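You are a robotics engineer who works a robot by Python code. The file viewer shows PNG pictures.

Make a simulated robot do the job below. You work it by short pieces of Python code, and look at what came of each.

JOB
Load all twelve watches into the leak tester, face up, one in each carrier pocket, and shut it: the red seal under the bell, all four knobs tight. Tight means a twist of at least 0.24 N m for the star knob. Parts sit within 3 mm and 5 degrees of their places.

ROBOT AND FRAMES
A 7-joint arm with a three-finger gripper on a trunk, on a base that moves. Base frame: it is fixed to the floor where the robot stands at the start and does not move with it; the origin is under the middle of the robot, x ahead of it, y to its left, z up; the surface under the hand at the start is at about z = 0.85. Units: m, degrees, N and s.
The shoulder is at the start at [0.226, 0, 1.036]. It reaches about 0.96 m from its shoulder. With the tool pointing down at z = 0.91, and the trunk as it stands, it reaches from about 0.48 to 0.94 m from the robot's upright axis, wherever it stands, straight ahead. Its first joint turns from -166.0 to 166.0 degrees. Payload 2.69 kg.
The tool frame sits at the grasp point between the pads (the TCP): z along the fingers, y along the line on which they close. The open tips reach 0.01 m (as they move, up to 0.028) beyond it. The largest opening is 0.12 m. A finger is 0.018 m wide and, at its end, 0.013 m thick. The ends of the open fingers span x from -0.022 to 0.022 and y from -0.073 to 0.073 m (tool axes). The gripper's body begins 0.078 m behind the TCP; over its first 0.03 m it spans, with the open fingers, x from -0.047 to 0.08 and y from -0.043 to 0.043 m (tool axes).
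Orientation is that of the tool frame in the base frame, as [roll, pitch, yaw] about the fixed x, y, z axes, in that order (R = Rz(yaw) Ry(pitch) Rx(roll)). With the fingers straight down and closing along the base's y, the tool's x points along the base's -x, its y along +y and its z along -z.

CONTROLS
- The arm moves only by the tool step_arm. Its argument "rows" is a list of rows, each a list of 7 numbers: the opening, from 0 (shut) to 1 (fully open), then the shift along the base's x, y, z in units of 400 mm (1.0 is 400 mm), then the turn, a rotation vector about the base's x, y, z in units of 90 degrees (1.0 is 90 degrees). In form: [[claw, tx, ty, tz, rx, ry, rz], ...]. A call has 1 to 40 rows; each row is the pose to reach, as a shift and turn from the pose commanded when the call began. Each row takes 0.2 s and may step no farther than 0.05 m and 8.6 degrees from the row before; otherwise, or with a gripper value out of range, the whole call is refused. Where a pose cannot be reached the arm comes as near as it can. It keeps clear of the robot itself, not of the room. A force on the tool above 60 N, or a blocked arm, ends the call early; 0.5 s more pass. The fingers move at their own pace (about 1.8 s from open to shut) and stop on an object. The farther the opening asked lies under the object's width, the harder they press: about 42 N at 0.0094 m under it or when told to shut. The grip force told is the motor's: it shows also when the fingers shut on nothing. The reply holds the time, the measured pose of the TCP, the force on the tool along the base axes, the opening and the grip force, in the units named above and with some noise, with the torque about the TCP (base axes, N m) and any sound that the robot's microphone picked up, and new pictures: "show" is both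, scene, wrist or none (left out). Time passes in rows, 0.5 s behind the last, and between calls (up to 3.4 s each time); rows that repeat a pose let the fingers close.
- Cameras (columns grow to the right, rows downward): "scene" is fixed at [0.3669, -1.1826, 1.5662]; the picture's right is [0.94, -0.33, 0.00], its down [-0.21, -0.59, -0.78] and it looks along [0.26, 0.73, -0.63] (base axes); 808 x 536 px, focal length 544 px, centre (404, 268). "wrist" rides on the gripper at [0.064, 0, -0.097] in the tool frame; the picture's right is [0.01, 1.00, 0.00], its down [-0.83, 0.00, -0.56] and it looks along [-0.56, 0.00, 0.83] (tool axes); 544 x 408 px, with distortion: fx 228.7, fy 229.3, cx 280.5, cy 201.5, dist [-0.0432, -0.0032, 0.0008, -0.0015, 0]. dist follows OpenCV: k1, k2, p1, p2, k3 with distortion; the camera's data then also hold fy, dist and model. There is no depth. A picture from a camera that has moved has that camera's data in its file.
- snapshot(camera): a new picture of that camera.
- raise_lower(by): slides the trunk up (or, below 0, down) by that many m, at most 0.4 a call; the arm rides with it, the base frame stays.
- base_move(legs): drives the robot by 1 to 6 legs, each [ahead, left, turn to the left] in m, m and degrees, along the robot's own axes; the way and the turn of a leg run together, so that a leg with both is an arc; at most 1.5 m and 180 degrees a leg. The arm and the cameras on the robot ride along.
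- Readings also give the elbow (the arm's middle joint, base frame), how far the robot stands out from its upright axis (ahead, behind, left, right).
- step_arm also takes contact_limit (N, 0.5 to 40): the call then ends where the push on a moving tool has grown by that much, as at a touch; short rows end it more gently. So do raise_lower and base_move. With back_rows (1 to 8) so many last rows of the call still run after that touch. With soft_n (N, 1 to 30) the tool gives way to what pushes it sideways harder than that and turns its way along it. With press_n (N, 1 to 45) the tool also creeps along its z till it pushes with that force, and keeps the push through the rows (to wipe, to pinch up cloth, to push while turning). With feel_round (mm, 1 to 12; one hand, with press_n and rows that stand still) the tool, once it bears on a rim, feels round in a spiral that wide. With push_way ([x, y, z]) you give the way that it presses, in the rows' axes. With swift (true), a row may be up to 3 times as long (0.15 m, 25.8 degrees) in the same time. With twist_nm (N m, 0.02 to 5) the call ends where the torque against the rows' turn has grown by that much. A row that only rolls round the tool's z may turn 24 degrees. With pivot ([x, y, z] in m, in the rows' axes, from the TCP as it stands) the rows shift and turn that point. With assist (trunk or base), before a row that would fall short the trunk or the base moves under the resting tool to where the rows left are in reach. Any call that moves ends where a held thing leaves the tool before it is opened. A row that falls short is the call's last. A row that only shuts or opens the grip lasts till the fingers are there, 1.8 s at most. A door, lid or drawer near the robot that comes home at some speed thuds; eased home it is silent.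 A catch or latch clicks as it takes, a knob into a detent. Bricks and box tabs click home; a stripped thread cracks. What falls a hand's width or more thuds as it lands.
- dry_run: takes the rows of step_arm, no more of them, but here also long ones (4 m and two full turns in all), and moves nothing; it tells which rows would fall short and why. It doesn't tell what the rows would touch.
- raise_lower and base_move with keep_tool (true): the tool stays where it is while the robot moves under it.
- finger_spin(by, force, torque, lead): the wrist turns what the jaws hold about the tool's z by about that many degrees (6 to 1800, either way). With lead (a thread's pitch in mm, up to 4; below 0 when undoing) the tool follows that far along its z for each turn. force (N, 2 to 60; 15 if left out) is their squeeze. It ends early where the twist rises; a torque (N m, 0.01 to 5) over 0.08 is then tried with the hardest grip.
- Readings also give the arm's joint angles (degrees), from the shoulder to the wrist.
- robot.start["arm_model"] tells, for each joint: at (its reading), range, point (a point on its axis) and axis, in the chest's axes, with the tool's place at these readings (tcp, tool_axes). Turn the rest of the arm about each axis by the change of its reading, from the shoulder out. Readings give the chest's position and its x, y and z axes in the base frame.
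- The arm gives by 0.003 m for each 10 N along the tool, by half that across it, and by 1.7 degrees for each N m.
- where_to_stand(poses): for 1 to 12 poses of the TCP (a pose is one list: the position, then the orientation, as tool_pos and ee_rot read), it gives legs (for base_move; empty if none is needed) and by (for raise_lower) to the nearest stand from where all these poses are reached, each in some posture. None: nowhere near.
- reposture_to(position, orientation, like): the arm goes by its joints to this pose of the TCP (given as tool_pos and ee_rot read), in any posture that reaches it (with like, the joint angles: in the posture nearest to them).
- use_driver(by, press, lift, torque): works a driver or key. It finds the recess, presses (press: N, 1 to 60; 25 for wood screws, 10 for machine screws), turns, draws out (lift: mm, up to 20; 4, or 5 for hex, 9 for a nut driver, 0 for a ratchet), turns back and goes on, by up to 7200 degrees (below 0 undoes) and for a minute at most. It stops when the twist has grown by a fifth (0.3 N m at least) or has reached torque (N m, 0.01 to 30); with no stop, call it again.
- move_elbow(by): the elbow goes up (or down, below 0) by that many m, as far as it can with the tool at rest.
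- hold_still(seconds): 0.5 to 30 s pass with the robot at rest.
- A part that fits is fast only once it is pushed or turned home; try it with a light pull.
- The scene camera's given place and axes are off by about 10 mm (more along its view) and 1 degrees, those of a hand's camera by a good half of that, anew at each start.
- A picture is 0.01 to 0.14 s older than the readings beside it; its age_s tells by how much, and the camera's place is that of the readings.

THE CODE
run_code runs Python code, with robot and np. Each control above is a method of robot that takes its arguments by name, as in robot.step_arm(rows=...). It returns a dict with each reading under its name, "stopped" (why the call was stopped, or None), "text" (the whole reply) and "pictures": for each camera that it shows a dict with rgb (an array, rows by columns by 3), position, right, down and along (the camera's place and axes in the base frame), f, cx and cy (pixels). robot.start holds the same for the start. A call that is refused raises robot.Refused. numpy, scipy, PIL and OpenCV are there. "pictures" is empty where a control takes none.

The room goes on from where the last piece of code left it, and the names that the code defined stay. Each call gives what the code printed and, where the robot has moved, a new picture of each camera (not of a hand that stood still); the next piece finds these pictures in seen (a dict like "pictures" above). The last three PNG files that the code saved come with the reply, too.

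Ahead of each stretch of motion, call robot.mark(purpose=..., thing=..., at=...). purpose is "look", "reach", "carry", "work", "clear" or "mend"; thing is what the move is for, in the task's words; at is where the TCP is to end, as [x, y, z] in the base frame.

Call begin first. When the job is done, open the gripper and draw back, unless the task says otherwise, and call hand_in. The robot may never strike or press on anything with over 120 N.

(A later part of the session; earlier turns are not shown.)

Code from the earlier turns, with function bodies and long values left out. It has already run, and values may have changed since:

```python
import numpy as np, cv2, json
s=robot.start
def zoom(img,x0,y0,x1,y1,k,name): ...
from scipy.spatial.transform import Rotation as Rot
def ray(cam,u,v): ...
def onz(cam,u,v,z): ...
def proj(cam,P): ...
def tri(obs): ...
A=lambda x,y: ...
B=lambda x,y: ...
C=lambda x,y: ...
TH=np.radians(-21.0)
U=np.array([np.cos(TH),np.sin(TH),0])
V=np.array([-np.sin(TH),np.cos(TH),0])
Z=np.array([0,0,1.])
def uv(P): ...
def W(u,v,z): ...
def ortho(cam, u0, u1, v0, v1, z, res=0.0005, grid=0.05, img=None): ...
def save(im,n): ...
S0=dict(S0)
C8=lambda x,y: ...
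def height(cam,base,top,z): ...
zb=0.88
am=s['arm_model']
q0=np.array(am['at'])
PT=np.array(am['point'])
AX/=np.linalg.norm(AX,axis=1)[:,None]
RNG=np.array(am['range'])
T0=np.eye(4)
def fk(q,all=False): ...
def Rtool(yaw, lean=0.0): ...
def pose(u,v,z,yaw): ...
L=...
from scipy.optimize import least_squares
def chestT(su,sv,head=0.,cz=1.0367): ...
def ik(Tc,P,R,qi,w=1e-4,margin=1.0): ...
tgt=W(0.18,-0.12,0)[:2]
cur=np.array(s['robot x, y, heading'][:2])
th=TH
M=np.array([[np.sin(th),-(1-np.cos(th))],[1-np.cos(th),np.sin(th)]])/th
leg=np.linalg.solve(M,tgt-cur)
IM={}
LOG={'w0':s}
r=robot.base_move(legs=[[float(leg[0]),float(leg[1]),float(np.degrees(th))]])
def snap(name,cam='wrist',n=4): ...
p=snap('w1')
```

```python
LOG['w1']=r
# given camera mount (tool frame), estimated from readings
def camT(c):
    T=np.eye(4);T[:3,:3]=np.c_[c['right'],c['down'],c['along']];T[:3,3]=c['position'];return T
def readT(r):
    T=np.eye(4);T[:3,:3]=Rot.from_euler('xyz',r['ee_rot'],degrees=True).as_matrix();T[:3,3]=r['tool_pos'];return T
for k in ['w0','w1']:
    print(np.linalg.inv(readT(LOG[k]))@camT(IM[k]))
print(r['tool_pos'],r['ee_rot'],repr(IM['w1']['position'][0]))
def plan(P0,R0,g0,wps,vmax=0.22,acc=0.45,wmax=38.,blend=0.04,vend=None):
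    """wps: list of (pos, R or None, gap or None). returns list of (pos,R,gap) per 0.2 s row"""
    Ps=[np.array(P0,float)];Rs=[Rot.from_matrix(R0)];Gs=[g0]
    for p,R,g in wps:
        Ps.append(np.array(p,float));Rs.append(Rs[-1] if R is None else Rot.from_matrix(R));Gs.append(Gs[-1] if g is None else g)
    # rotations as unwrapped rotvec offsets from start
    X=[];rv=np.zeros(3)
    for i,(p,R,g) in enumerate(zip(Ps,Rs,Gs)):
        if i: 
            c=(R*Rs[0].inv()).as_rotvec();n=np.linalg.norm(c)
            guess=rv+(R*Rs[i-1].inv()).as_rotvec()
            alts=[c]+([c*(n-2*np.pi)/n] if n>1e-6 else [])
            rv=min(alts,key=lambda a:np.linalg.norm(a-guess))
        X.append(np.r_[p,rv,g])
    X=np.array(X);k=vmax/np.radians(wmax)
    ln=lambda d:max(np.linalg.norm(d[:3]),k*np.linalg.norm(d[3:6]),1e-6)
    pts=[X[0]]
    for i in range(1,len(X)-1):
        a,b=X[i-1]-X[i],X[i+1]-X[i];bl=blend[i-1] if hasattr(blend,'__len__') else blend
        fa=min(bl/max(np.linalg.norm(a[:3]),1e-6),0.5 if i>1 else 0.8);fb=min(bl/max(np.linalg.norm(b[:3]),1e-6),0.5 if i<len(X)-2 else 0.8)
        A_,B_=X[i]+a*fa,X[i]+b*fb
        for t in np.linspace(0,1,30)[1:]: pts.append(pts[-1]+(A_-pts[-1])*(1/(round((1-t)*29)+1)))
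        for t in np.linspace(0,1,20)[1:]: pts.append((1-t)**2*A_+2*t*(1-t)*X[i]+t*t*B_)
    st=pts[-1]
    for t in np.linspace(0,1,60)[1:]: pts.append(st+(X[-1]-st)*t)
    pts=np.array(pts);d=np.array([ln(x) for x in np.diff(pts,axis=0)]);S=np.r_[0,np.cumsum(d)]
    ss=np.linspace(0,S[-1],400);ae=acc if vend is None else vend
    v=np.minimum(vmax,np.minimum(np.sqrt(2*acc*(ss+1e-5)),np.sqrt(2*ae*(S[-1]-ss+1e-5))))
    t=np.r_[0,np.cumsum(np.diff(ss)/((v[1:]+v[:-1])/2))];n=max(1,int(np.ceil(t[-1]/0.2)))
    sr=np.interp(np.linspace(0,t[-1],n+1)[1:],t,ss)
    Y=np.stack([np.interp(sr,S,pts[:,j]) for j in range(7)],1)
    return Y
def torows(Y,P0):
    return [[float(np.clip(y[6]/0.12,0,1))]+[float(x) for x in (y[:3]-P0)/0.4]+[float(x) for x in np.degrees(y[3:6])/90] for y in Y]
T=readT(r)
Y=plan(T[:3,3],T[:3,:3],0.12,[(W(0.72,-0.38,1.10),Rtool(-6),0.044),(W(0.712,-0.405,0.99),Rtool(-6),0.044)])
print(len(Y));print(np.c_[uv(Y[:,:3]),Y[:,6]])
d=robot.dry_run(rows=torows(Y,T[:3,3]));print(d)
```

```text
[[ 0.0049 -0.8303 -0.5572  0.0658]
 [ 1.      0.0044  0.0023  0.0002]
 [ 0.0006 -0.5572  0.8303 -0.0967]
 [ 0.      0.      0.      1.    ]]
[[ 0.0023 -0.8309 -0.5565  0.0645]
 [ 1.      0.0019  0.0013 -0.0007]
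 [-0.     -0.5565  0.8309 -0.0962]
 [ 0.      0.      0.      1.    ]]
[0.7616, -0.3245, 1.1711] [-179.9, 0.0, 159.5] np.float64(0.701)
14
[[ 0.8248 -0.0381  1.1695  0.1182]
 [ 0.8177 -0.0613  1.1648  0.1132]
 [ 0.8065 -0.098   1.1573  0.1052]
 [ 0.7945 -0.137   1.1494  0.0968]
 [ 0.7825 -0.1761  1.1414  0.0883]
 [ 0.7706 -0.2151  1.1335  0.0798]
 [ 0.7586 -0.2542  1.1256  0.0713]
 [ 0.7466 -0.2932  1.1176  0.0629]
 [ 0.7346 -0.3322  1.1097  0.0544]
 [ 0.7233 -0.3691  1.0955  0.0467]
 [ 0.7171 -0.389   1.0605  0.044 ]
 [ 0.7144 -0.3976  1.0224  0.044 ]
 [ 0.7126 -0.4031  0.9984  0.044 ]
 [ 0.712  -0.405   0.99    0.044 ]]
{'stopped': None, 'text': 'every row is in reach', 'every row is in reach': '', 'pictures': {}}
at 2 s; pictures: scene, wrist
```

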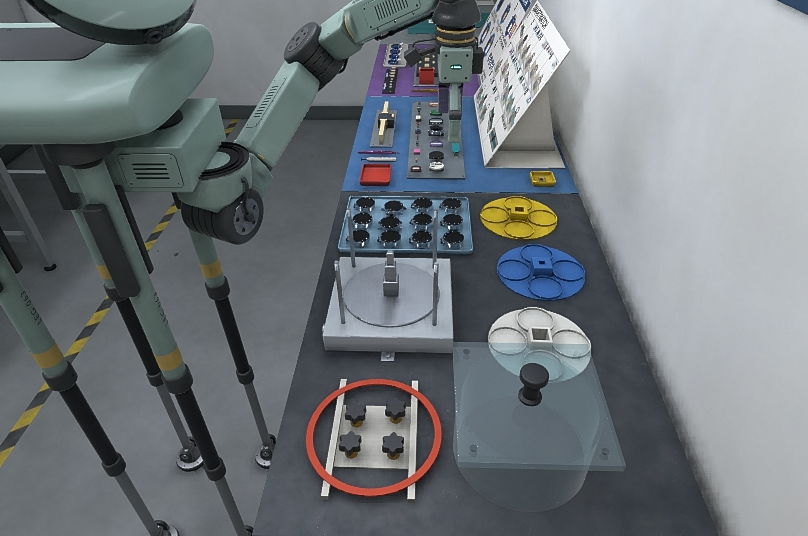

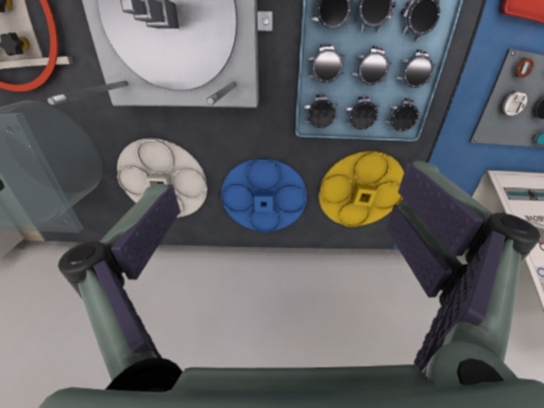

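```python
MS=[np.linalg.inv(readT(LOG[k]))@camT(IM[k]) for k in ['w0','w1']]
def mount():
    M=np.eye(4);M[:3,:3]=Rot.from_matrix([m[:3,:3] for m in MS]).mean().as_matrix();M[:3,3]=np.mean([m[:3,3] for m in MS],0);return M
ST={'r':r,'cam':IM['w1'],'g':0.12}
def toolT(cam=None): return camT(ST['cam'] if cam is None else cam)@np.linalg.inv(mount())
def yawof(R): 
    return (np.degrees(np.arctan2(-R[1,0],-R[0,0])-TH)+135)%360-135
def status(r,name=None):
    ST['r']=r
    p=snap(name or 'last',n=4 if name else 1);ST['cam']=p
    if name: LOG[name]={k:v for k,v in r.items() if k!='pictures'}
    if r.get('stopped') is None: MS.append(np.linalg.inv(readT(r))@camT(p))
    T=toolT();tilt=np.degrees(uv(T[:3,2])[:2])
    print('t=%.1f'%r['clock'],'uvz',uv(T[:3,3]),'yaw %.2f'%yawof(T[:3,:3]),'tilt',np.round(tilt,2),'gap',r['finger_gap'],'grip',r['grasp_force'],'F(uvz)',np.round(uv(r['force']),1),'Tq',np.round(uv(r['torque']),2))
    print('   q',r['joint angles'],'elbow',np.round(uv(r['elbow']),3),'chest z',r['chest position'][2],'stopped:',r['stopped'])
    known=('clock','tool_pos','ee_rot','force','torque','finger_gap','grasp_force','joint angles','elbow','trunk travel','robot x','stands out','chest')
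    for l in r['text'].split('\n'):
        if not l.startswith(known): print('   >>',l)
def go(wps,name=None,extra=None,hold=0,dry=False,g0=None,kw={},**pk):
    T=toolT();P0=T[:3,3]
    Y=plan(P0,T[:3,:3],ST['g'] if g0 is None else g0,wps,**pk)
    if hold: Y=np.vstack([Y]+[Y[-1:]]*hold)
    if extra:
        for g in extra:
            y=Y[-1].copy();y[6]=g;Y=np.vstack([Y,y])
    rows=torows(Y,P0)
    if dry:
        print(len(rows),robot.dry_run(rows=rows)['text']);return Y
    r=robot.step_arm(rows=rows,**kw);ST['g']=Y[-1,6];status(r,name);return r
robot.mark(purpose='reach',thing='red seal',at=list(W(0.712,-0.405,0.885)))
r=go([(W(0.72,-0.38,1.10),Rtool(-6),0.044),(W(0.712,-0.405,0.99),Rtool(-6),0.044)],name='w2')
zoom(IM['w2']['rgb'],0,0,544,408,2.5,'a.png')
```

```text
t=5.3 uvz [ 0.7112 -0.4056  0.9892] yaw -5.89 tilt [-0.05 -0.06] gap 0.0445 grip 0.1 F(uvz) [-0.7  0.1  0.3] Tq [-0.01 -0.   -0.01]
   q [-17.5, 110.8, 74.1, 112.2, 64.6, 95.9, 87.3] elbow [ 0.732 -0.047  1.17 ] chest z 1.0365 stopped: None
   >> joints allow a turn about the tool's z of: [90.0, -260.0]
at 5 s; pictures: scene, wrist, a.png
```

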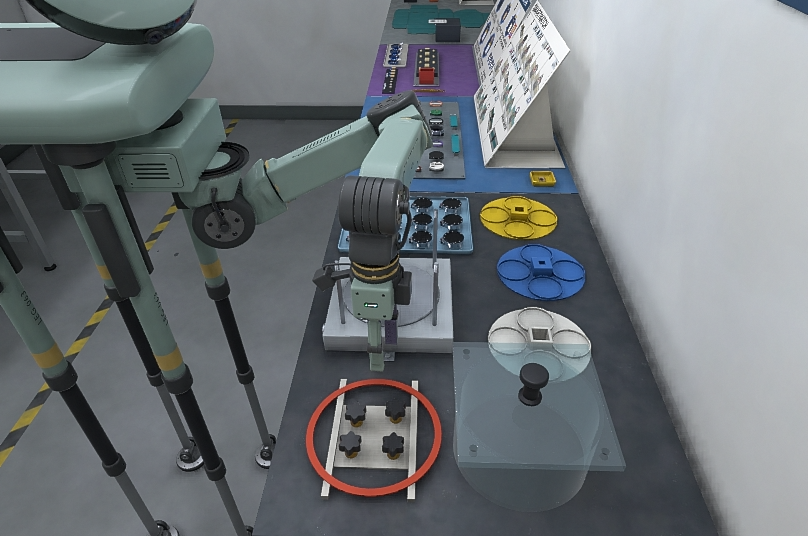

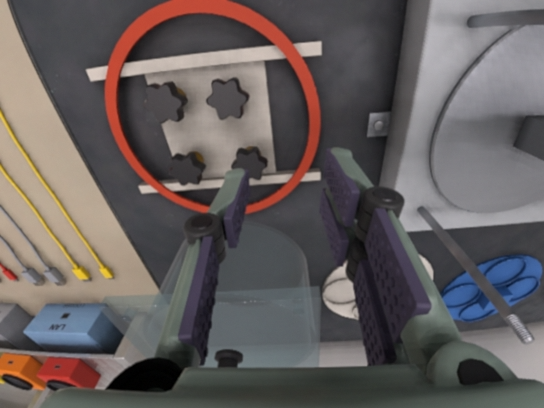

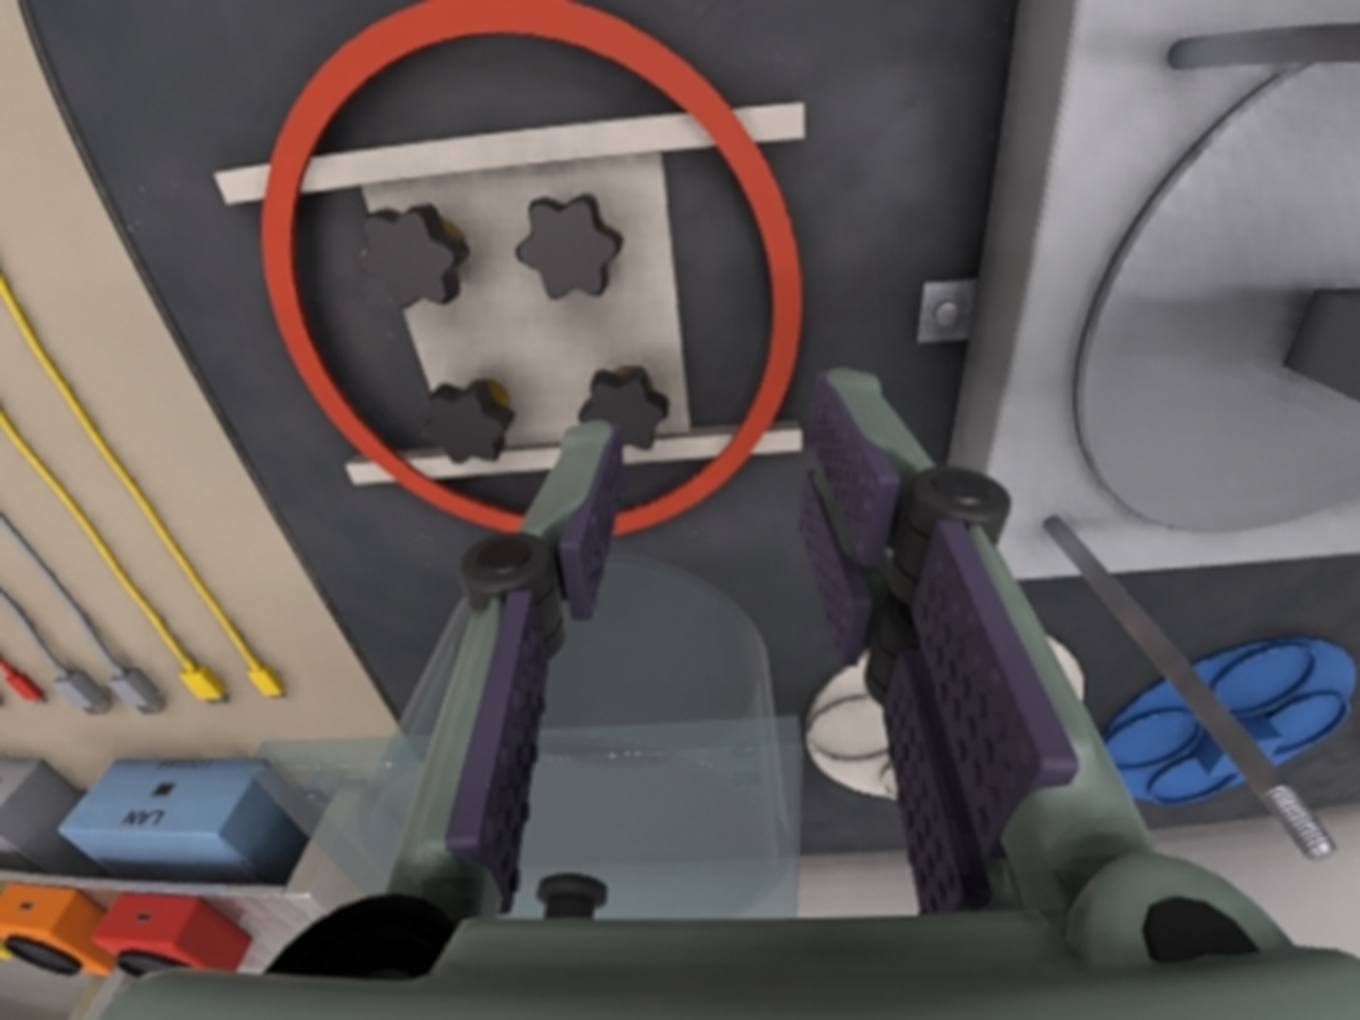

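```python
from scipy.ndimage import map_coordinates, gaussian_filter1d
IM['s0']=S0
PR=dict(wx=0,wy=0,wz=0,wa=0,wb=0,wc=0,sx=0,sy=0,sz=0,sa=0,sb=0,sc=0,zt=0.85)
def dT(P,k):
    D=np.eye(4);D[:3,:3]=Rot.from_rotvec([P[k+'a'],P[k+'b'],P[k+'c']]).as_matrix();D[:3,3]=[P[k+'x'],P[k+'y'],P[k+'z']];return D
def cal(c,P=None):
    P=PR if P is None else P
    if isinstance(c,str): c=IM[c]
    T=camT(c)@dT(P,'w' if 'dist' in c else 's');o=dict(c)
    o['right'],o['down'],o['along'],o['position']=T[:3,0],T[:3,1],T[:3,2],T[:3,3];return o
def Wn(a): a=np.asarray(a,float);return a[...,0:1]*U+a[...,1:2]*V+a[...,2:3]*Z
def circ(u,v,r,n=90,a0=0,a1=360):
    a=np.radians(np.linspace(a0,a1,n,endpoint=False));N=np.c_[np.cos(a),np.sin(a)];return np.array([u,v])+r*N,N
def rect(u,v,hu,hv,ang,n=20,m=0.85):
    t=np.linspace(-m,m,n);o=np.ones(n);p=np.vstack([np.c_[hu*o,hv*t],np.c_[hu*t,hv*o],np.c_[-hu*o,hv*t],np.c_[hu*t,-hv*o]])
    N=np.vstack([np.c_[o,0*o],np.c_[0*o,o],np.c_[-o,0*o],np.c_[0*o,-o]]);c,s_=np.cos(ang),np.sin(ang);R=np.array([[c,-s_],[s_,c]])
    return np.array([u,v])+p@R.T,N@R.T
def sil(pn,ztop,zbot,cam,sign=1,mode='sil'):
    p,N=pn;N=N*sign;c=uv(cam['position']);vis=((c[:2]-p)*N).sum(1)>0
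    z=np.where(vis,zbot,ztop) if mode=='sil' else np.full(len(p),ztop)
    return Wn(np.c_[p,z]),Wn(np.c_[N,0*z]),vis
CH={'red':lambda I:I[...,0]-I[...,1],'lum':lambda I:I.mean(-1),'dark':lambda I:-I.mean(-1),'yel':lambda I:(I[...,0]+I[...,1])/2-I[...,2],'blue':lambda I:I[...,2]-I[...,0]}
def gmask(name):
    I=IM[name]['rgb'].astype(float)
    if 'dist' not in IM[name]: return IM[name].get('mask',np.zeros(I.shape[:2],bool))
    if 'mask' in IM[name]: return IM[name]['mask']
    R_,G_,B_=I[...,0],I[...,1],I[...,2]
    m=((G_-np.maximum(R_,B_)>3.5)&(G_-R_<30))|((np.minimum(R_+2,B_)-G_>5)&(B_-R_>2)&(B_-G_>9)&(B_<125))
    m=cv2.morphologyEx(m.astype(np.uint8),cv2.MORPH_OPEN,np.ones((3,3),np.uint8));m[:135]=0
    n,lab,st,_=cv2.connectedComponentsWithStats(cv2.dilate(m,np.ones((7,7),np.uint8)))
    m=np.isin(lab,[i for i in range(1,n) if st[i,4]>500]);m[360:]=True
    IM[name]['mask']=m;return m
def find(name,fn,ch,P,rad=4,thr=10,sel=None):
    cam=cal(name,P);X,N,vis=fn(P,cam);px=proj(cam,X)
    Tn=np.cross(N,Z);t=proj(cam,X+1e-4*Tn)-px;t/=np.linalg.norm(t,axis=1)[:,None]+1e-12
    n=np.c_[t[:,1],-t[:,0]];n*=np.sign(((proj(cam,X+1e-4*N)-px)*n).sum(1))[:,None]
    F=CH[ch](IM[name]['rgb'].astype(float));H,Wd=F.shape;d=np.arange(-rad-1,rad+1.01,0.25)
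    pr=0
    for o in (-0.7,0,0.7):
        q=px[:,None,:]+d[None,:,None]*n[:,None,:]+o*t[:,None,:];pr=pr+map_coordinates(F,[q[...,1],q[...,0]],order=1,mode='nearest')/3
    g=-gaussian_filter1d(pr,2.0,axis=1,order=1,mode='nearest')*4
    k=g[:,4:-4].argmax(1)+4;i=np.arange(len(k));a,b,c=g[i,k-1],g[i,k],g[i,k+1]
    off=d[k]+0.25*np.clip(0.5*(a-c)/(a-2*b+c-1e-9),-1,1);e=px+off[:,None]*n
    ok=(b>thr)&(k>4)&(k<len(d)-5)&(e[:,0]>2)&(e[:,0]<Wd-3)&(e[:,1]>2)&(e[:,1]<H-3)&((X-cam['position'])@cam['along']>0.35*np.linalg.norm(X-cam['position'],axis=1))
    ei=np.clip(e.round().astype(int),0,[Wd-1,H-1]);ok&=~gmask(name)[ei[:,1],ei[:,0]]
    if sel is not None: ok&=sel(X,N,vis,e)
    return dict(name=name,fn=fn,e=e[ok],n=n[ok],ok=ok)
def fit(P,keys,feats,rads=(6,3,2),prior={},pts=[],extra=None,show=False,fs=0.3):
    P=dict(P)
    for rad in rads:
        obs=[find(f[0],f[1],f[2],P,rad,*f[3:]) for f in feats]
        def res(x,split=False):
            Q=dict(P);Q.update(zip(keys,x));cams={};out=[]
            for o in obs:
                cam=cams.get(o['name']) or cams.setdefault(o['name'],cal(o['name'],Q))
                out.append(((proj(cam,o['fn'](Q,cam)[0][o['ok']])-o['e'])*o['n']).sum(1))
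            for nm,f,px,w in pts:
                cam=cams.get(nm) or cams.setdefault(nm,cal(nm,Q));out.append(w*(proj(cam,f(Q))[0]-px))
            out.append(np.array([(Q[k]-m)/sg*fs for k,(m,sg) in prior.items()]))
            if extra: out.append(extra(Q))
            return out if split else np.concatenate(out)
        sol=least_squares(res,[P[k] for k in keys],loss='soft_l1',f_scale=fs,x_scale=0.001,diff_step=None,max_nfev=40)
        P.update(zip(keys,sol.x))
    R=res(sol.x,True)
    cov=np.linalg.pinv(sol.jac.T@sol.jac)*fs**2;P['_sd']=dict(zip(keys,np.sqrt(np.diag(cov))));P['_obs']=obs
    if show:
        for f,r_ in zip(feats,R):
            if len(r_): print('  ',f[0],getattr(f[1],'nm',''),len(r_),'med %.2f mad %.2f'%(np.median(r_),np.median(abs(r_))))
        for p_,r_ in zip(pts,R[len(feats):]): print('   pt',p_[0],np.round(r_/p_[3],2))
    return P
def pp(P,keys): print(' '.join('%s=%.4f(%.1f)'%(k,P[k],1000*P['_sd'].get(k,0)) for k in keys))
def draw(name,P,fns,box=None,k=3,out='a.png',obs=True):
    cam=cal(name,P);I=IM[name]['rgb'];x0,y0,x1,y1=box or (0,0,I.shape[1],I.shape[0])
    im=cv2.resize(I[y0:y1,x0:x1],None,fx=k,fy=k,interpolation=cv2.INTER_CUBIC)
    f=lambda p:tuple(int(round(np.clip(a,-1e4,1e4)*8)) for a in ((p-[x0,y0]+0.5)*k-0.5))
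    for fn in fns:
        X=fn(P,cam)[0] if callable(fn) else np.atleast_2d(fn)
        X=X[(X-cam['position'])@cam['along']>0.4*np.linalg.norm(X-cam['position'],axis=1)]
        if len(X):
            for p in proj(cam,X): cv2.circle(im,f(p),9,(0,255,0),-1,cv2.LINE_AA,3)
    if obs:
        for o in P.get('_obs',[]):
            if o['name']==name:
                for p in o['e']: cv2.circle(im,f(p),7,(255,0,255),-1,cv2.LINE_AA,3)
    if out: save(im,out)
    return im
def nm(f,n): f.nm=n;return f
PR.update(ru=0.709,rv=-0.5,rz=0.867,rt=0.003,ro=0.1,ri=0.0905,tu=0.72,tv=-0.195,ta=0.,th=0.115,tz=0.885,dr=0.09,dh=0.004,
   Wu=0.99,Wv=-0.285,Bu=1.028,Bv=-0.083,Yu=1.008,Yv=0.118,cr=0.09,ct=0.003)
f_ro=nm(lambda P,c:sil(circ(P['ru'],P['rv'],P['ro']),P['rz'],P['rz']-P['rt'],c),'ro')
f_ri=nm(lambda P,c:sil(circ(P['ru'],P['rv'],P['ri']),P['rz'],P['rz']-P['rt'],c,-1),'ri')
f_base=nm(lambda P,c:sil(rect(P['tu'],P['tv'],P['th'],P['th'],P['ta']),P['tz'],P['zt'],c,mode='top'),'base')
f_disc=nm(lambda P,c:sil(circ(P['tu'],P['tv'],P['dr']),P['tz']+P['dh'],P['tz'],c),'disc')
f_car={k:nm((lambda k:lambda P,c:sil(circ(P[k+'u'],P[k+'v'],P['cr']),P['zt']+P['ct'],P['zt'],c))(k),'car'+k) for k in 'WBY'}
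ALL=[f_ro,f_ri,f_base,f_disc]+list(f_car.values())
draw('w2',PR,ALL,k=2,out='a.png');draw('w1',PR,ALL,k=2,out='b.png');draw('w0',PR,ALL,k=2,out='c.png');
```

```text
at 5 s; pictures: a.png, b.png, c.png
```

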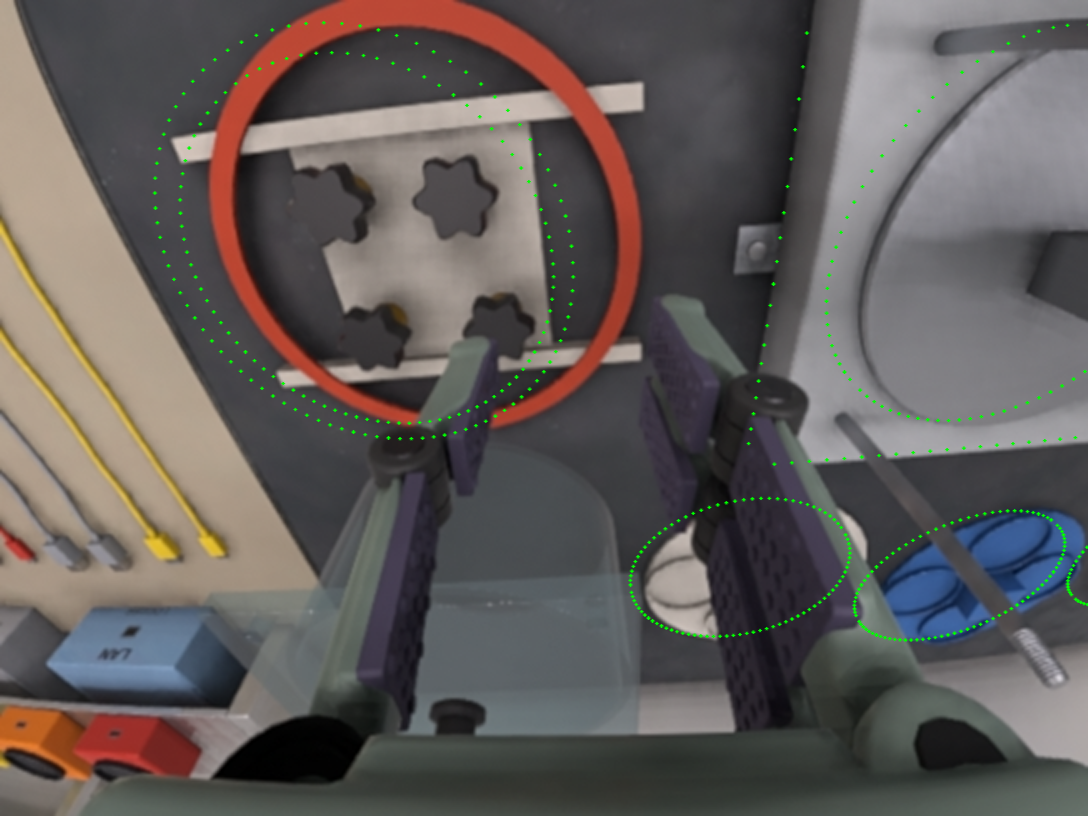

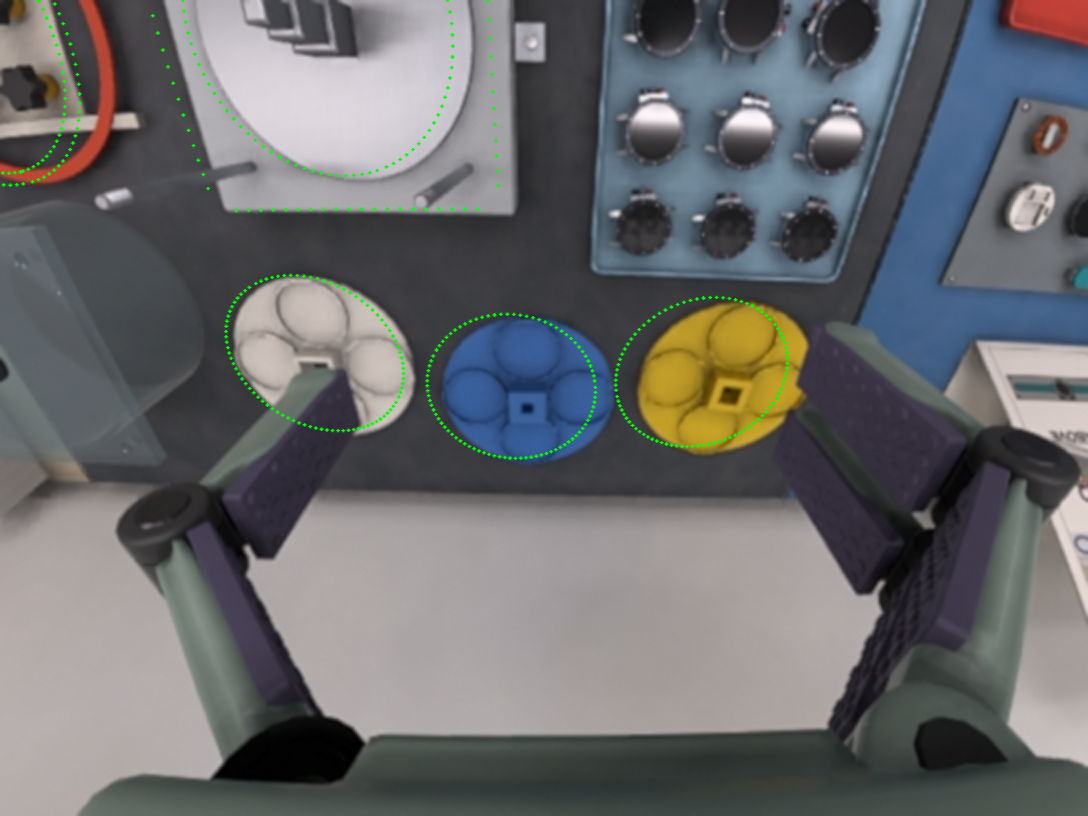

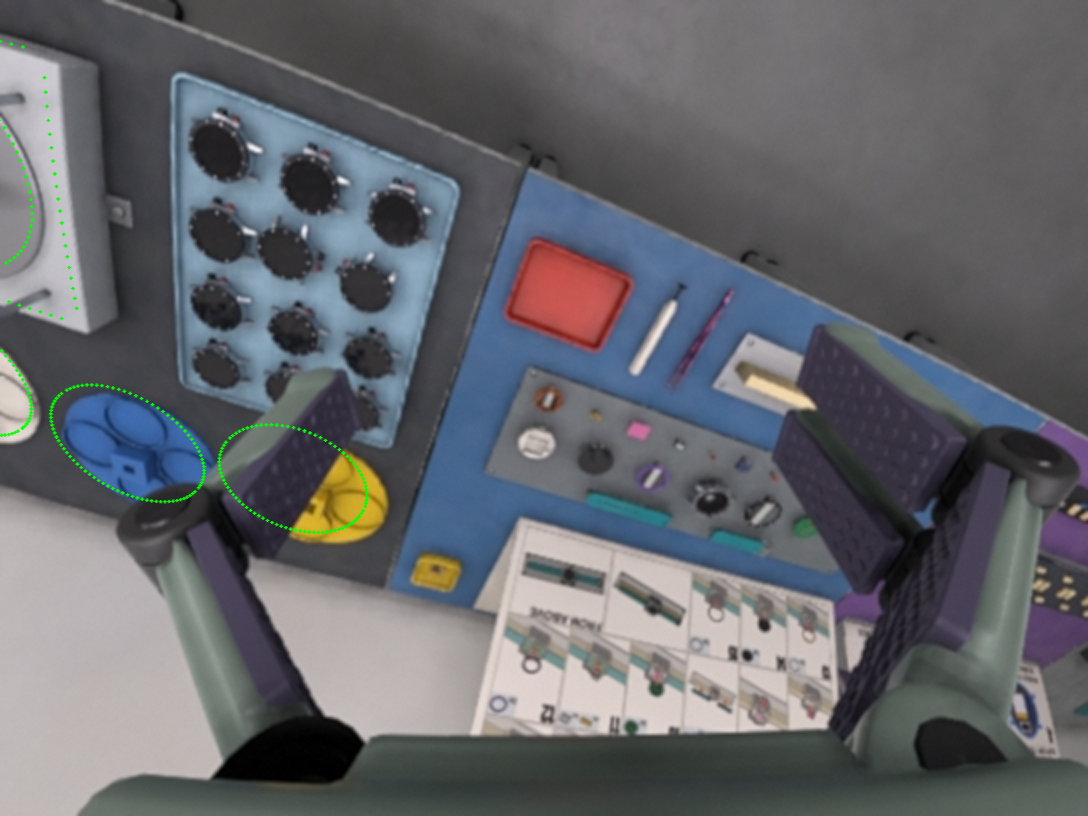

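```python
D=lambda x,y:(x/2.5-0.3,y/2.5-0.3)
tracks={
'sNRb':[('s0',C8(957,1036)),('w1',D(316,208)),('w2',D(1052,522))],
'sNRt':[('s0',C8(968,547)),('w1',D(127,254)),('w2',D(1322,848))],
'sFRb':[('w1',D(587,210)),('w0',C(95,585))],
'sFRt':[('s0',C8(964,122)),('w1',D(527,254))],
'sNLb':[('s0',C8(226,1020)),('w2',D(1183,53))],
'sFLb':[('s0',C8(312,570)),('w0',C(42,197))],
'tab1':[('s0',C8(580,1283)),('w2',D(946,312))],
'tab2':[('w1',D(664,53)),('w0',C(238,423))],
'r1':[('s0',B(214,197)),('w2',D(803,120))],'r2':[('s0',B(138,663)),('w2',D(221,188))],
'r3':[('s0',B(500,203)),('w2',D(801,438)),('w1',D(173,151))],'r4':[('s0',B(485,675)),('w2',D(351,474))],
'bh':[('s0',A(967,330)),('w1',D(659,510)),('w0',C(258,940))],'yh':[('s0',A(877,117)),('w1',D(913,492))],
'w31':[('s0',A(490,228)),('w1',D(819,163)),('w0',C(434,612))],'w32':[('s0',A(490,157)),('w1',D(934,171)),('w0',C(587,665))],
'w33':[('s0',A(492,91)),('w1',D(1046,179)),('w0',C(737,713))],'w41':[('s0',A(613,228)),('w1',D(805,284)),('w0',C(432,735))],
'w42':[('s0',A(611,159)),('w1',D(909,288))],'w43':[('s0',A(607,93)),('w1',D(1011,293))],
'c1':[('s0',A(601,314)),('w1',D(641,267)),('w0',C(177,667))],'c2':[('s0',C8(1102,1143)),('w1',D(281,264))],
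'c3':[('s0',A(160,311)),('w0',C(118,126))],'w11':[('s0',A(240,225)),('w0',C(437,300))],'w13':[('s0',A(262,92)),('w0',C(793,437))]}
CW=['wx','wy','wz','wa','wb','wc'];CS=['sx','sy','sz','sa','sb','sc']
prior0={**{k:(0,0.005) for k in CW[:3]},**{k:(0,0.01) for k in CW[3:]},**{k:(0,0.012) for k in CS[:3]},**{k:(0,0.017) for k in CS[3:]}}
def res(x):
    Q=dict(PR);Q.update(zip(CW+CS,x));cams={k:cal(k,Q) for k in ['s0','w0','w1','w2']};o=[]
    for t in tracks.values():
        P,_=tri([(cams[n],*p) for n,p in t]);o+=[proj(cams[n],P)[0]-p for n,p in t]
    return np.r_[np.concatenate(o),[0.4*Q[k]/prior0[k][1] for k in CW+CS]]
sol=least_squares(res,np.zeros(12),x_scale=0.001,loss='soft_l1',f_scale=0.4);PR.update(zip(CW+CS,sol.x));print(sol.x,np.sqrt(np.diag(np.linalg.inv(sol.jac.T@sol.jac)))*0.4)
for k,t in tracks.items():
    P,e=tri([(cal(n),*p) for n,p in t]);print(k,uv(P),np.array(e).ravel())
```

```text
[-0.0092 -0.0013  0.0012 -0.012   0.0017  0.0103 -0.0018 -0.0084 -0.0085  0.0035  0.006   0.0083] [0.003  0.0037 0.0045 0.0072 0.0028 0.0021 0.0051 0.0061 0.0046 0.0037 0.0062 0.0047]
sNRb [ 0.8051 -0.2711  0.8881] [ 0.  -0.1 -0.   0.2 -0.2 -0.4]
sNRt [ 0.8027 -0.2712  1.0276] [-0.1  0.1  0.3 -0.  -0.3  0.5]
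sFRb [ 0.809  -0.1066  0.8877] [ 0.1  0.1 -0.1 -0.1]
sFRt [ 0.8071 -0.1077  1.0263] [ 0.2  0.  -0.1 -0.4]
sNLb [ 0.6396 -0.2653  0.8848] [ 0.1  0.  -0.1 -0.3]
sFLb [ 0.6445 -0.1019  0.8857] [ 0.   0.1 -0.  -0. ]
tab1 [ 0.7212 -0.3151  0.8529] [-0.   0.1  0.1  0.1]
tab2 [ 0.7288 -0.0601  0.8495] [-0. -0. -0.  0.]
r1 [ 0.6494 -0.3723  0.8553] [ 0.2  0.  -0.1 -0.4]
r2 [ 0.6443 -0.5808  0.856 ] [-0.   0.1  0.1  0.1]
r3 [ 0.7707 -0.3746  0.8558] [ 0.2  0.2  0.3 -0.  -0.2 -0.2]
r4 [ 0.7653 -0.5842  0.8574] [-0.2  0.1  0.2  0.2]
bh [ 1.0356 -0.0724  0.8769] [ 0.3 -0.1  0.3  0.2 -0.2 -0.5]
yh [1.0191 0.1372 0.8743] [-0.   0.1  0.   0.1]
w31 [0.7854 0.0338 0.8639] [-0.5  0.1 -0.2  0.5  0.1  0.3]
w32 [0.7873 0.1058 0.8648] [ 0.  -0.  -0.2 -0.1  0.1  0. ]
w33 [0.7891 0.1786 0.865 ] [-0.   0.1 -0.1 -0.3  0.1  0.4]
w41 [0.8561 0.0316 0.8663] [ 0.   0.1 -0.1 -0.3  0.1  0.2]
w42 [0.8587 0.1039 0.865 ] [-0.   0.1  0.   0.1]
w43 [0.8601 0.1758 0.8661] [ 0.1  0.   0.  -0. ]
c1 [ 0.8424 -0.0757  0.887 ] [-0.3  0.2  0.4  0.4 -0.3 -0. ]
c2 [ 0.8362 -0.3049  0.8886] [ 0.1  0.  -0.  -0.2]
c3 [ 0.612  -0.0699  0.8827] [-0.   0.1 -0.   0. ]
w11 [0.6437 0.0368 0.8625] [-0.3  0.1  0.   0.5]
w13 [0.647  0.1812 0.862 ] [ 0.3 -0.  -0.  -0.4]
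at 5 s; pictures: none, as the robot has not moved
```

```python
PR.update(ru=0.7075,rv=-0.478,rz=0.859,ro=0.104,ri=0.094,tu=0.7245,tv=-0.1865,ta=np.radians(-1.6),tz=0.886,Wu=0.994,Wv=-0.273,Bu=1.035,Bv=-0.072,Yu=1.018,Yv=0.137,sp=0.0825,stz=1.026,wtz=0.864,rlz=0.856)
def studP(P,i,j,top):
    c,s_=np.cos(P['ta']),np.sin(P['ta']);a,b=i*P['sp'],j*P['sp'];return W(P['tu']+c*a-s_*b,P['tv']+s_*a+c*b,P['stz'] if top else P['tz'])
def cornP(P,i,j):
    c,s_=np.cos(P['ta']),np.sin(P['ta']);a,b=i*P['th'],j*P['th'];return W(P['tu']+c*a-s_*b,P['tv']+s_*a+c*b,P['tz'])
PTS=[];PK=[]
fixed={'sNRb':lambda P:studP(P,1,-1,0),'sNRt':lambda P:studP(P,1,-1,1),'sFRb':lambda P:studP(P,1,1,0),'sFRt':lambda P:studP(P,1,1,1),'sNLb':lambda P:studP(P,-1,-1,0),'sFLb':lambda P:studP(P,-1,1,0),
 'c1':lambda P:cornP(P,1,1),'c2':lambda P:cornP(P,1,-1),'c3':lambda P:cornP(P,-1,1)}
for k,t in tracks.items():
    if k in fixed: f=fixed[k]
    else:
        X=uv(tri([(cal(n),*p) for n,p in t])[0]);zk='wtz' if k[0]=='w' else 'rlz' if k[0]=='r' else 'tabz' if k[0]=='t' else 'hubz'
        PR[k+'_u'],PR[k+'_v']=X[:2];PR.setdefault(zk,X[2]);PK+=[k+'_u',k+'_v']
        f=(lambda k,zk:lambda P:W(P[k+'_u'],P[k+'_v'],P[zk]))(k,zk)
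    for n,p in t: PTS.append((n,f,np.array(p),1.5))
PTS+=[('s0',lambda P:studP(P,-1,-1,1),np.array(C8(170,532)),1.5),('s0',lambda P:studP(P,-1,1,1),np.array(C8(266,119)),1.5)]
PK+=['wtz','rlz','tabz','hubz','sp','stz']
top_only=lambda X,N,vis,e:~vis
FE=[(n,f,'red',15) for n in ['s0','w1','w2'] for f in (f_ro,f_ri)]
FE+=[(n,f_base,'lum',10,top_only) for n in ['s0','w0','w1','w2']]
FE+=[(n,f_car['W'],'lum',15,top_only if n!='s0' else (lambda X,N,vis,e:e[:,1]<340)) for n in ['s0','w1']]+[(n,f_car['B'],'blue',8) for n in ['s0','w0','w1','w2']]+[(n,f_car['Y'],'yel',15) for n in ['s0','w1']]
GK=['ru','rv','rz','rt','ro','ri','tu','tv','ta','th','tz','Wu','Wv','Bu','Bv','Yu','Yv','cr','zt']
PR=fit(PR,CW+CS+GK+PK,FE,prior=prior0,pts=PTS,show=False);pp(PR,CW+CS);pp(PR,GK+PK[-6:])
ALL=[f_ro,f_ri,f_base,f_disc]+list(f_car.values())
draw('w2',PR,ALL,k=2.5,out='a.png')
zoom(IM['w2']['rgb'],190,130,410,280,6,'b.png');zoom(IM['w1']['rgb'],100,150,500,310,3.5,'c.png')
```

```text
wx=-0.0099(0.8) wy=-0.0069(3.4) wz=-0.0027(5.0) wa=0.0040(0.8) wb=0.0034(0.4) wc=0.0063(0.4) sx=-0.0052(1.1) sy=-0.0012(4.7) sz=-0.0002(3.8) sa=0.0104(0.5) sb=-0.0019(0.6) sc=0.0137(0.5)
ru=0.6965(0.9) rv=-0.4774(0.8) rz=0.8613(6.0) rt=0.0012(0.2) ro=0.1026(0.1) ri=0.0920(0.1) tu=0.7128(0.9) tv=-0.1881(0.8) ta=-0.0231(0.9) th=0.1141(0.1) tz=0.8882(6.0) Wu=0.9813(1.0) Wv=-0.2813(0.9) Bu=1.0209(1.0) Bv=-0.0727(0.9) Yu=1.0042(1.0) Yv=0.1347(0.9) cr=0.0907(0.1) zt=0.8511(6.0) wtz=0.8668(6.0) rlz=0.8575(6.0) tabz=0.8536(6.0) hubz=0.8750(6.0) sp=0.0817(0.1) stz=1.0259(6.0)
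at 5 s; pictures: a.png, b.png, c.png
```

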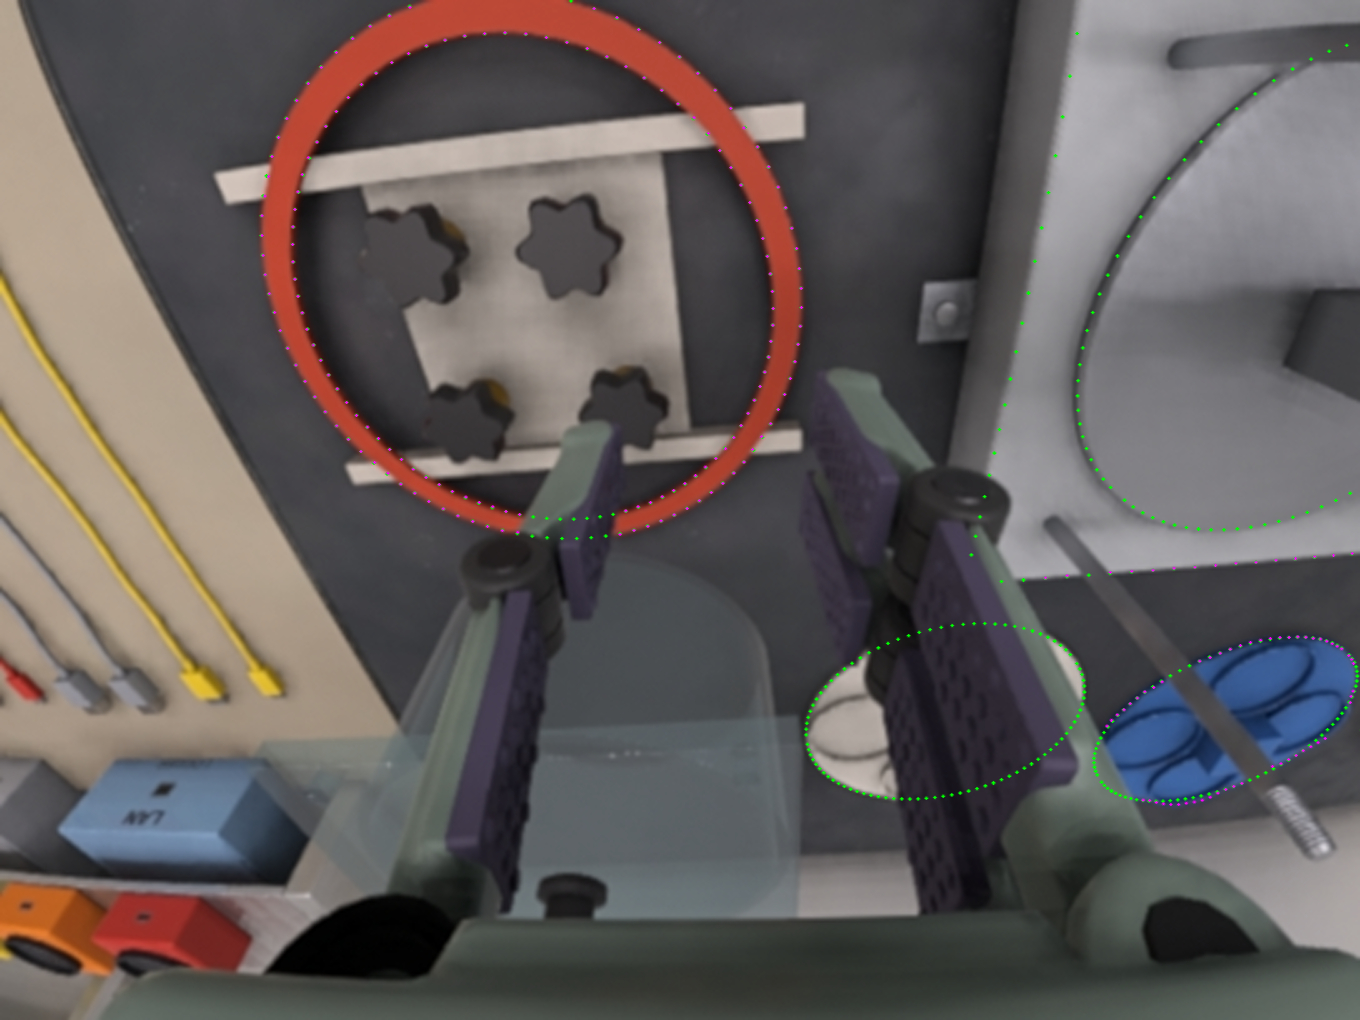

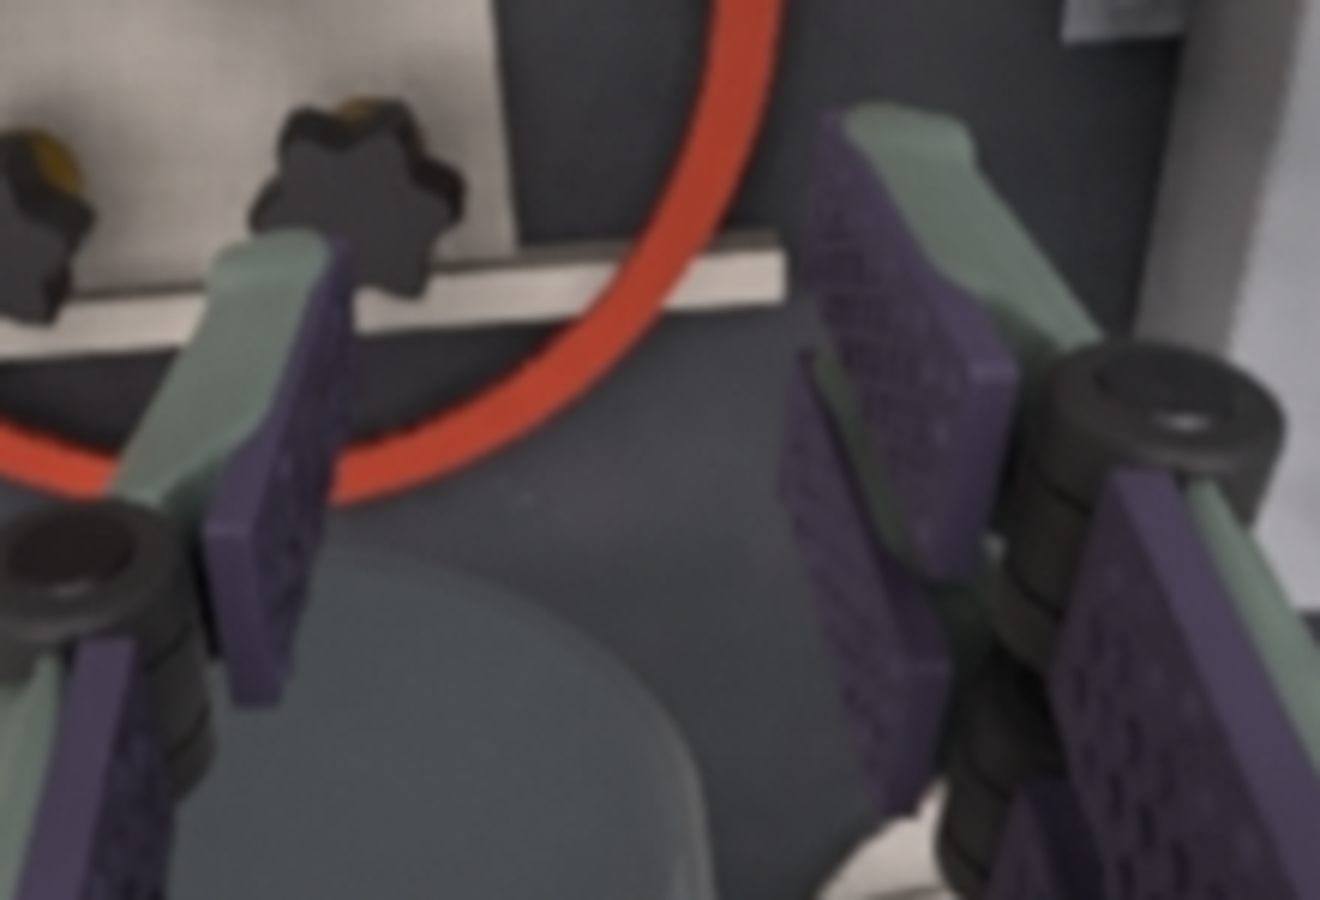

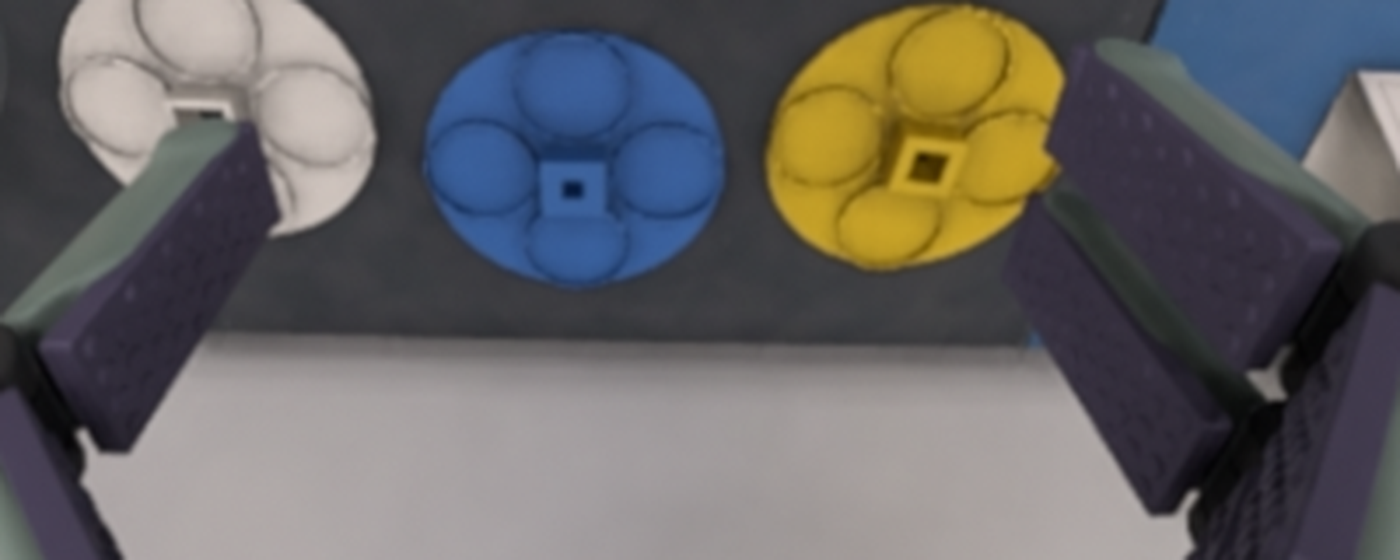

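```python
E1=lambda x,y:np.array((100+(x+.5)/3.5-.5,150+(y+.5)/3.5-.5));E2=lambda x,y:np.array((190+(x+.5)/6-.5,130+(y+.5)/6-.5))
PR.update(z1=0.010,z2=0.025,hw=0.0085,fo=0.013,pl=0.04)
def toolcam(P):
    T=mount()@dT(P,'w');o=dict(IM['w1']);o['right'],o['down'],o['along'],o['position']=T[:3,0],T[:3,1],T[:3,2],T[:3,3];return o
FP=[]
for g,zk,E,L_ in [(0.12,'z1',E1,[(0,1,0,(252,124)),(0,-1,0,(280,218)),(1,1,0,(1075,46)),(1,-1,0,(1046,150)),(-1,-1,0,(1003,276)),(0,1,1,(72,345)),(0,-1,1,(132,450)),(1,1,1,(1305,245)),(-1,-1,1,(1150,515))]),
   (0.0445,'z2',E2,[(0,1,0,(347,240)),(1,1,0,(823,113)),(-1,1,0,(797,355)),(-1,-1,0,(778,490)),(0,1,1,(245,527)),(0,-1,1,(280,705)),(1,1,1,(980,372)),(-1,-1,1,(880,815))])]:
    for f,sd,b,p in L_: FP.append((g,zk,f,sd,b,E(*p)))
def fres(P):
    c=toolcam(P);return np.concatenate([proj(c,[f*P['fo']+sd*P['hw'],g/2*(1 if f else -1),P[zk]-b*P['pl']])[0]-p for g,zk,f,sd,b,p in FP])
FK_=['z1','z2','hw','fo','pl'];prior0.update(z1=(0.010,0.0003),fo=(0.013,0.0003),hw=(0.0085,0.0005))
PR=fit(PR,CW+CS+GK+PK+FK_,FE,prior=prior0,pts=PTS,extra=lambda P:0.7*fres(P),rads=(2,));pp(PR,CW+CS);pp(PR,GK+PK[-6:]);pp(PR,FK_);print(fres(PR).reshape(-1,2).T.round(1))
```

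```text
wx=-0.0042(0.1) wy=-0.0037(0.2) wz=0.0019(0.4) wa=0.0035(0.8) wb=0.0033(0.3) wc=0.0041(0.2) sx=0.0021(0.6) sy=-0.0038(0.6) sz=0.0041(0.6) sa=0.0093(0.5) sb=-0.0034(0.6) sc=0.0130(0.5)
ru=0.7025(0.2) rv=-0.4726(0.1) rz=0.8593(0.5) rt=0.0012(0.2) ro=0.1027(0.1) ri=0.0921(0.1) tu=0.7183(0.2) tv=-0.1830(0.2) ta=-0.0209(0.8) th=0.1144(0.1) tz=0.8856(0.5) Wu=0.9874(0.4) Wv=-0.2760(0.2) Bu=1.0267(0.4) Bv=-0.0670(0.2) Yu=1.0095(0.4) Yv=0.1405(0.2) cr=0.0909(0.1) zt=0.8485(0.5) wtz=0.8634(0.5) rlz=0.8554(0.5) tabz=0.8498(0.8) hubz=0.8721(0.6) sp=0.0818(0.1) stz=1.0239(0.5)
z1=0.0100(0.3) z2=0.0278(0.4) hw=0.0085(0.1) fo=0.0126(0.1) pl=0.0455(0.3)
[[-0.9 -0.9  2.   0.7  0.9  0.7  0.4 -0.2 -1.4  0.2 -0.  -0.2  0.3  4.5  2.8 -5.6 -3.2]
 [-0.1 -0.2 -0.4 -0.4 -0.1  0.4  1.4  0.  -0.1 -0.1  0.3 -0.6 -0.4  0.4  0.5 -0.1  0.4]]
at 5 s; pictures: none, as the robot has not moved
```

```python
PR.update(z1b=0.,z2b=0.002,z1t=0.,z2t=0.)
def fres(P):
    c=toolcam(P);return np.concatenate([proj(c,[f*P['fo']+sd*P['hw'],(g/2+P[zk+('b' if b else 't')])*(1 if f else -1),P[zk]-b*P['pl']])[0]-p for g,zk,f,sd,b,p in FP])
FK_=['z1','z2','hw','fo','pl','z1b','z2b','z1t','z2t'];prior0.update(z1t=(0,0.0005),z2t=(0,0.0005))
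f_discT=nm(lambda P,c:sil(circ(P['tu'],P['tv'],P['dr']),P['tz']+P['dh'],P['tz'],c,mode='top'),'discT')
f_discB=nm(lambda P,c:sil(circ(P['tu'],P['tv'],P['dr']),P['tz'],P['tz'],c,mode='top'),'discB')
PR=fit(PR,CW+CS+GK+PK+FK_,FE,prior=prior0,pts=PTS,extra=lambda P:0.7*fres(P),rads=(2,),show=False);pp(PR,CW+CS);pp(PR,GK+PK[-6:]);pp(PR,FK_);print(fres(PR).reshape(-1,2).T.round(1))
PR['dr']=0.0912;PR['dh']=0.003
draw('w2',PR,[f_discT,f_discB],box=(400,0,544,240),k=5,out='a.png',obs=False)
draw('s0',PR,[f_discT,f_discB],box=(330,250,450,340),k=10,out='b.png',obs=False)
zoom(IM['s0']['rgb'],295,370,455,505,8,'c.png')
```

```text
wx=-0.0045(0.1) wy=-0.0038(0.2) wz=-0.0018(1.3) wa=0.0035(0.8) wb=0.0037(0.4) wc=0.0042(0.2) sx=-0.0001(0.8) sy=-0.0060(1.0) sz=0.0025(0.7) sa=0.0095(0.5) sb=-0.0034(0.6) sc=0.0128(0.5)
ru=0.7004(0.7) rv=-0.4725(0.1) rz=0.8623(1.1) rt=0.0012(0.2) ro=0.1027(0.1) ri=0.0921(0.1) tu=0.7161(0.7) tv=-0.1830(0.1) ta=-0.0207(0.8) th=0.1143(0.1) tz=0.8888(1.2) Wu=0.9852(0.8) Wv=-0.2759(0.2) Bu=1.0244(0.8) Bv=-0.0671(0.2) Yu=1.0073(0.8) Yv=0.1404(0.2) cr=0.0908(0.1) zt=0.8517(1.1) wtz=0.8669(1.3) rlz=0.8584(1.1) tabz=0.8534(1.4) hubz=0.8755(1.2) sp=0.0818(0.1) stz=1.0270(1.1)
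z1=0.0100(0.3) z2=0.0284(0.4) hw=0.0088(0.1) fo=0.0129(0.2) pl=0.0465(0.5) z1b=0.0023(0.6) z2b=0.0026(0.3) z1t=0.0012(0.6) z2t=0.0007(0.3)
[[ 0.3  0.2  1.  -0.3  0.   0.2 -0.2  0.4 -0.6  0.3  0.  -0.2  0.3  0.3 -1.  -0.9  0.6]
 [ 0.2  0.   0.  -0.2  0.1  0.1  0.9 -0.3 -0.7  0.2  0.6 -0.3 -0.2  0.1  0.2 -0.2 -0. ]]
at 5 s; pictures: a.png, b.png, c.png
```

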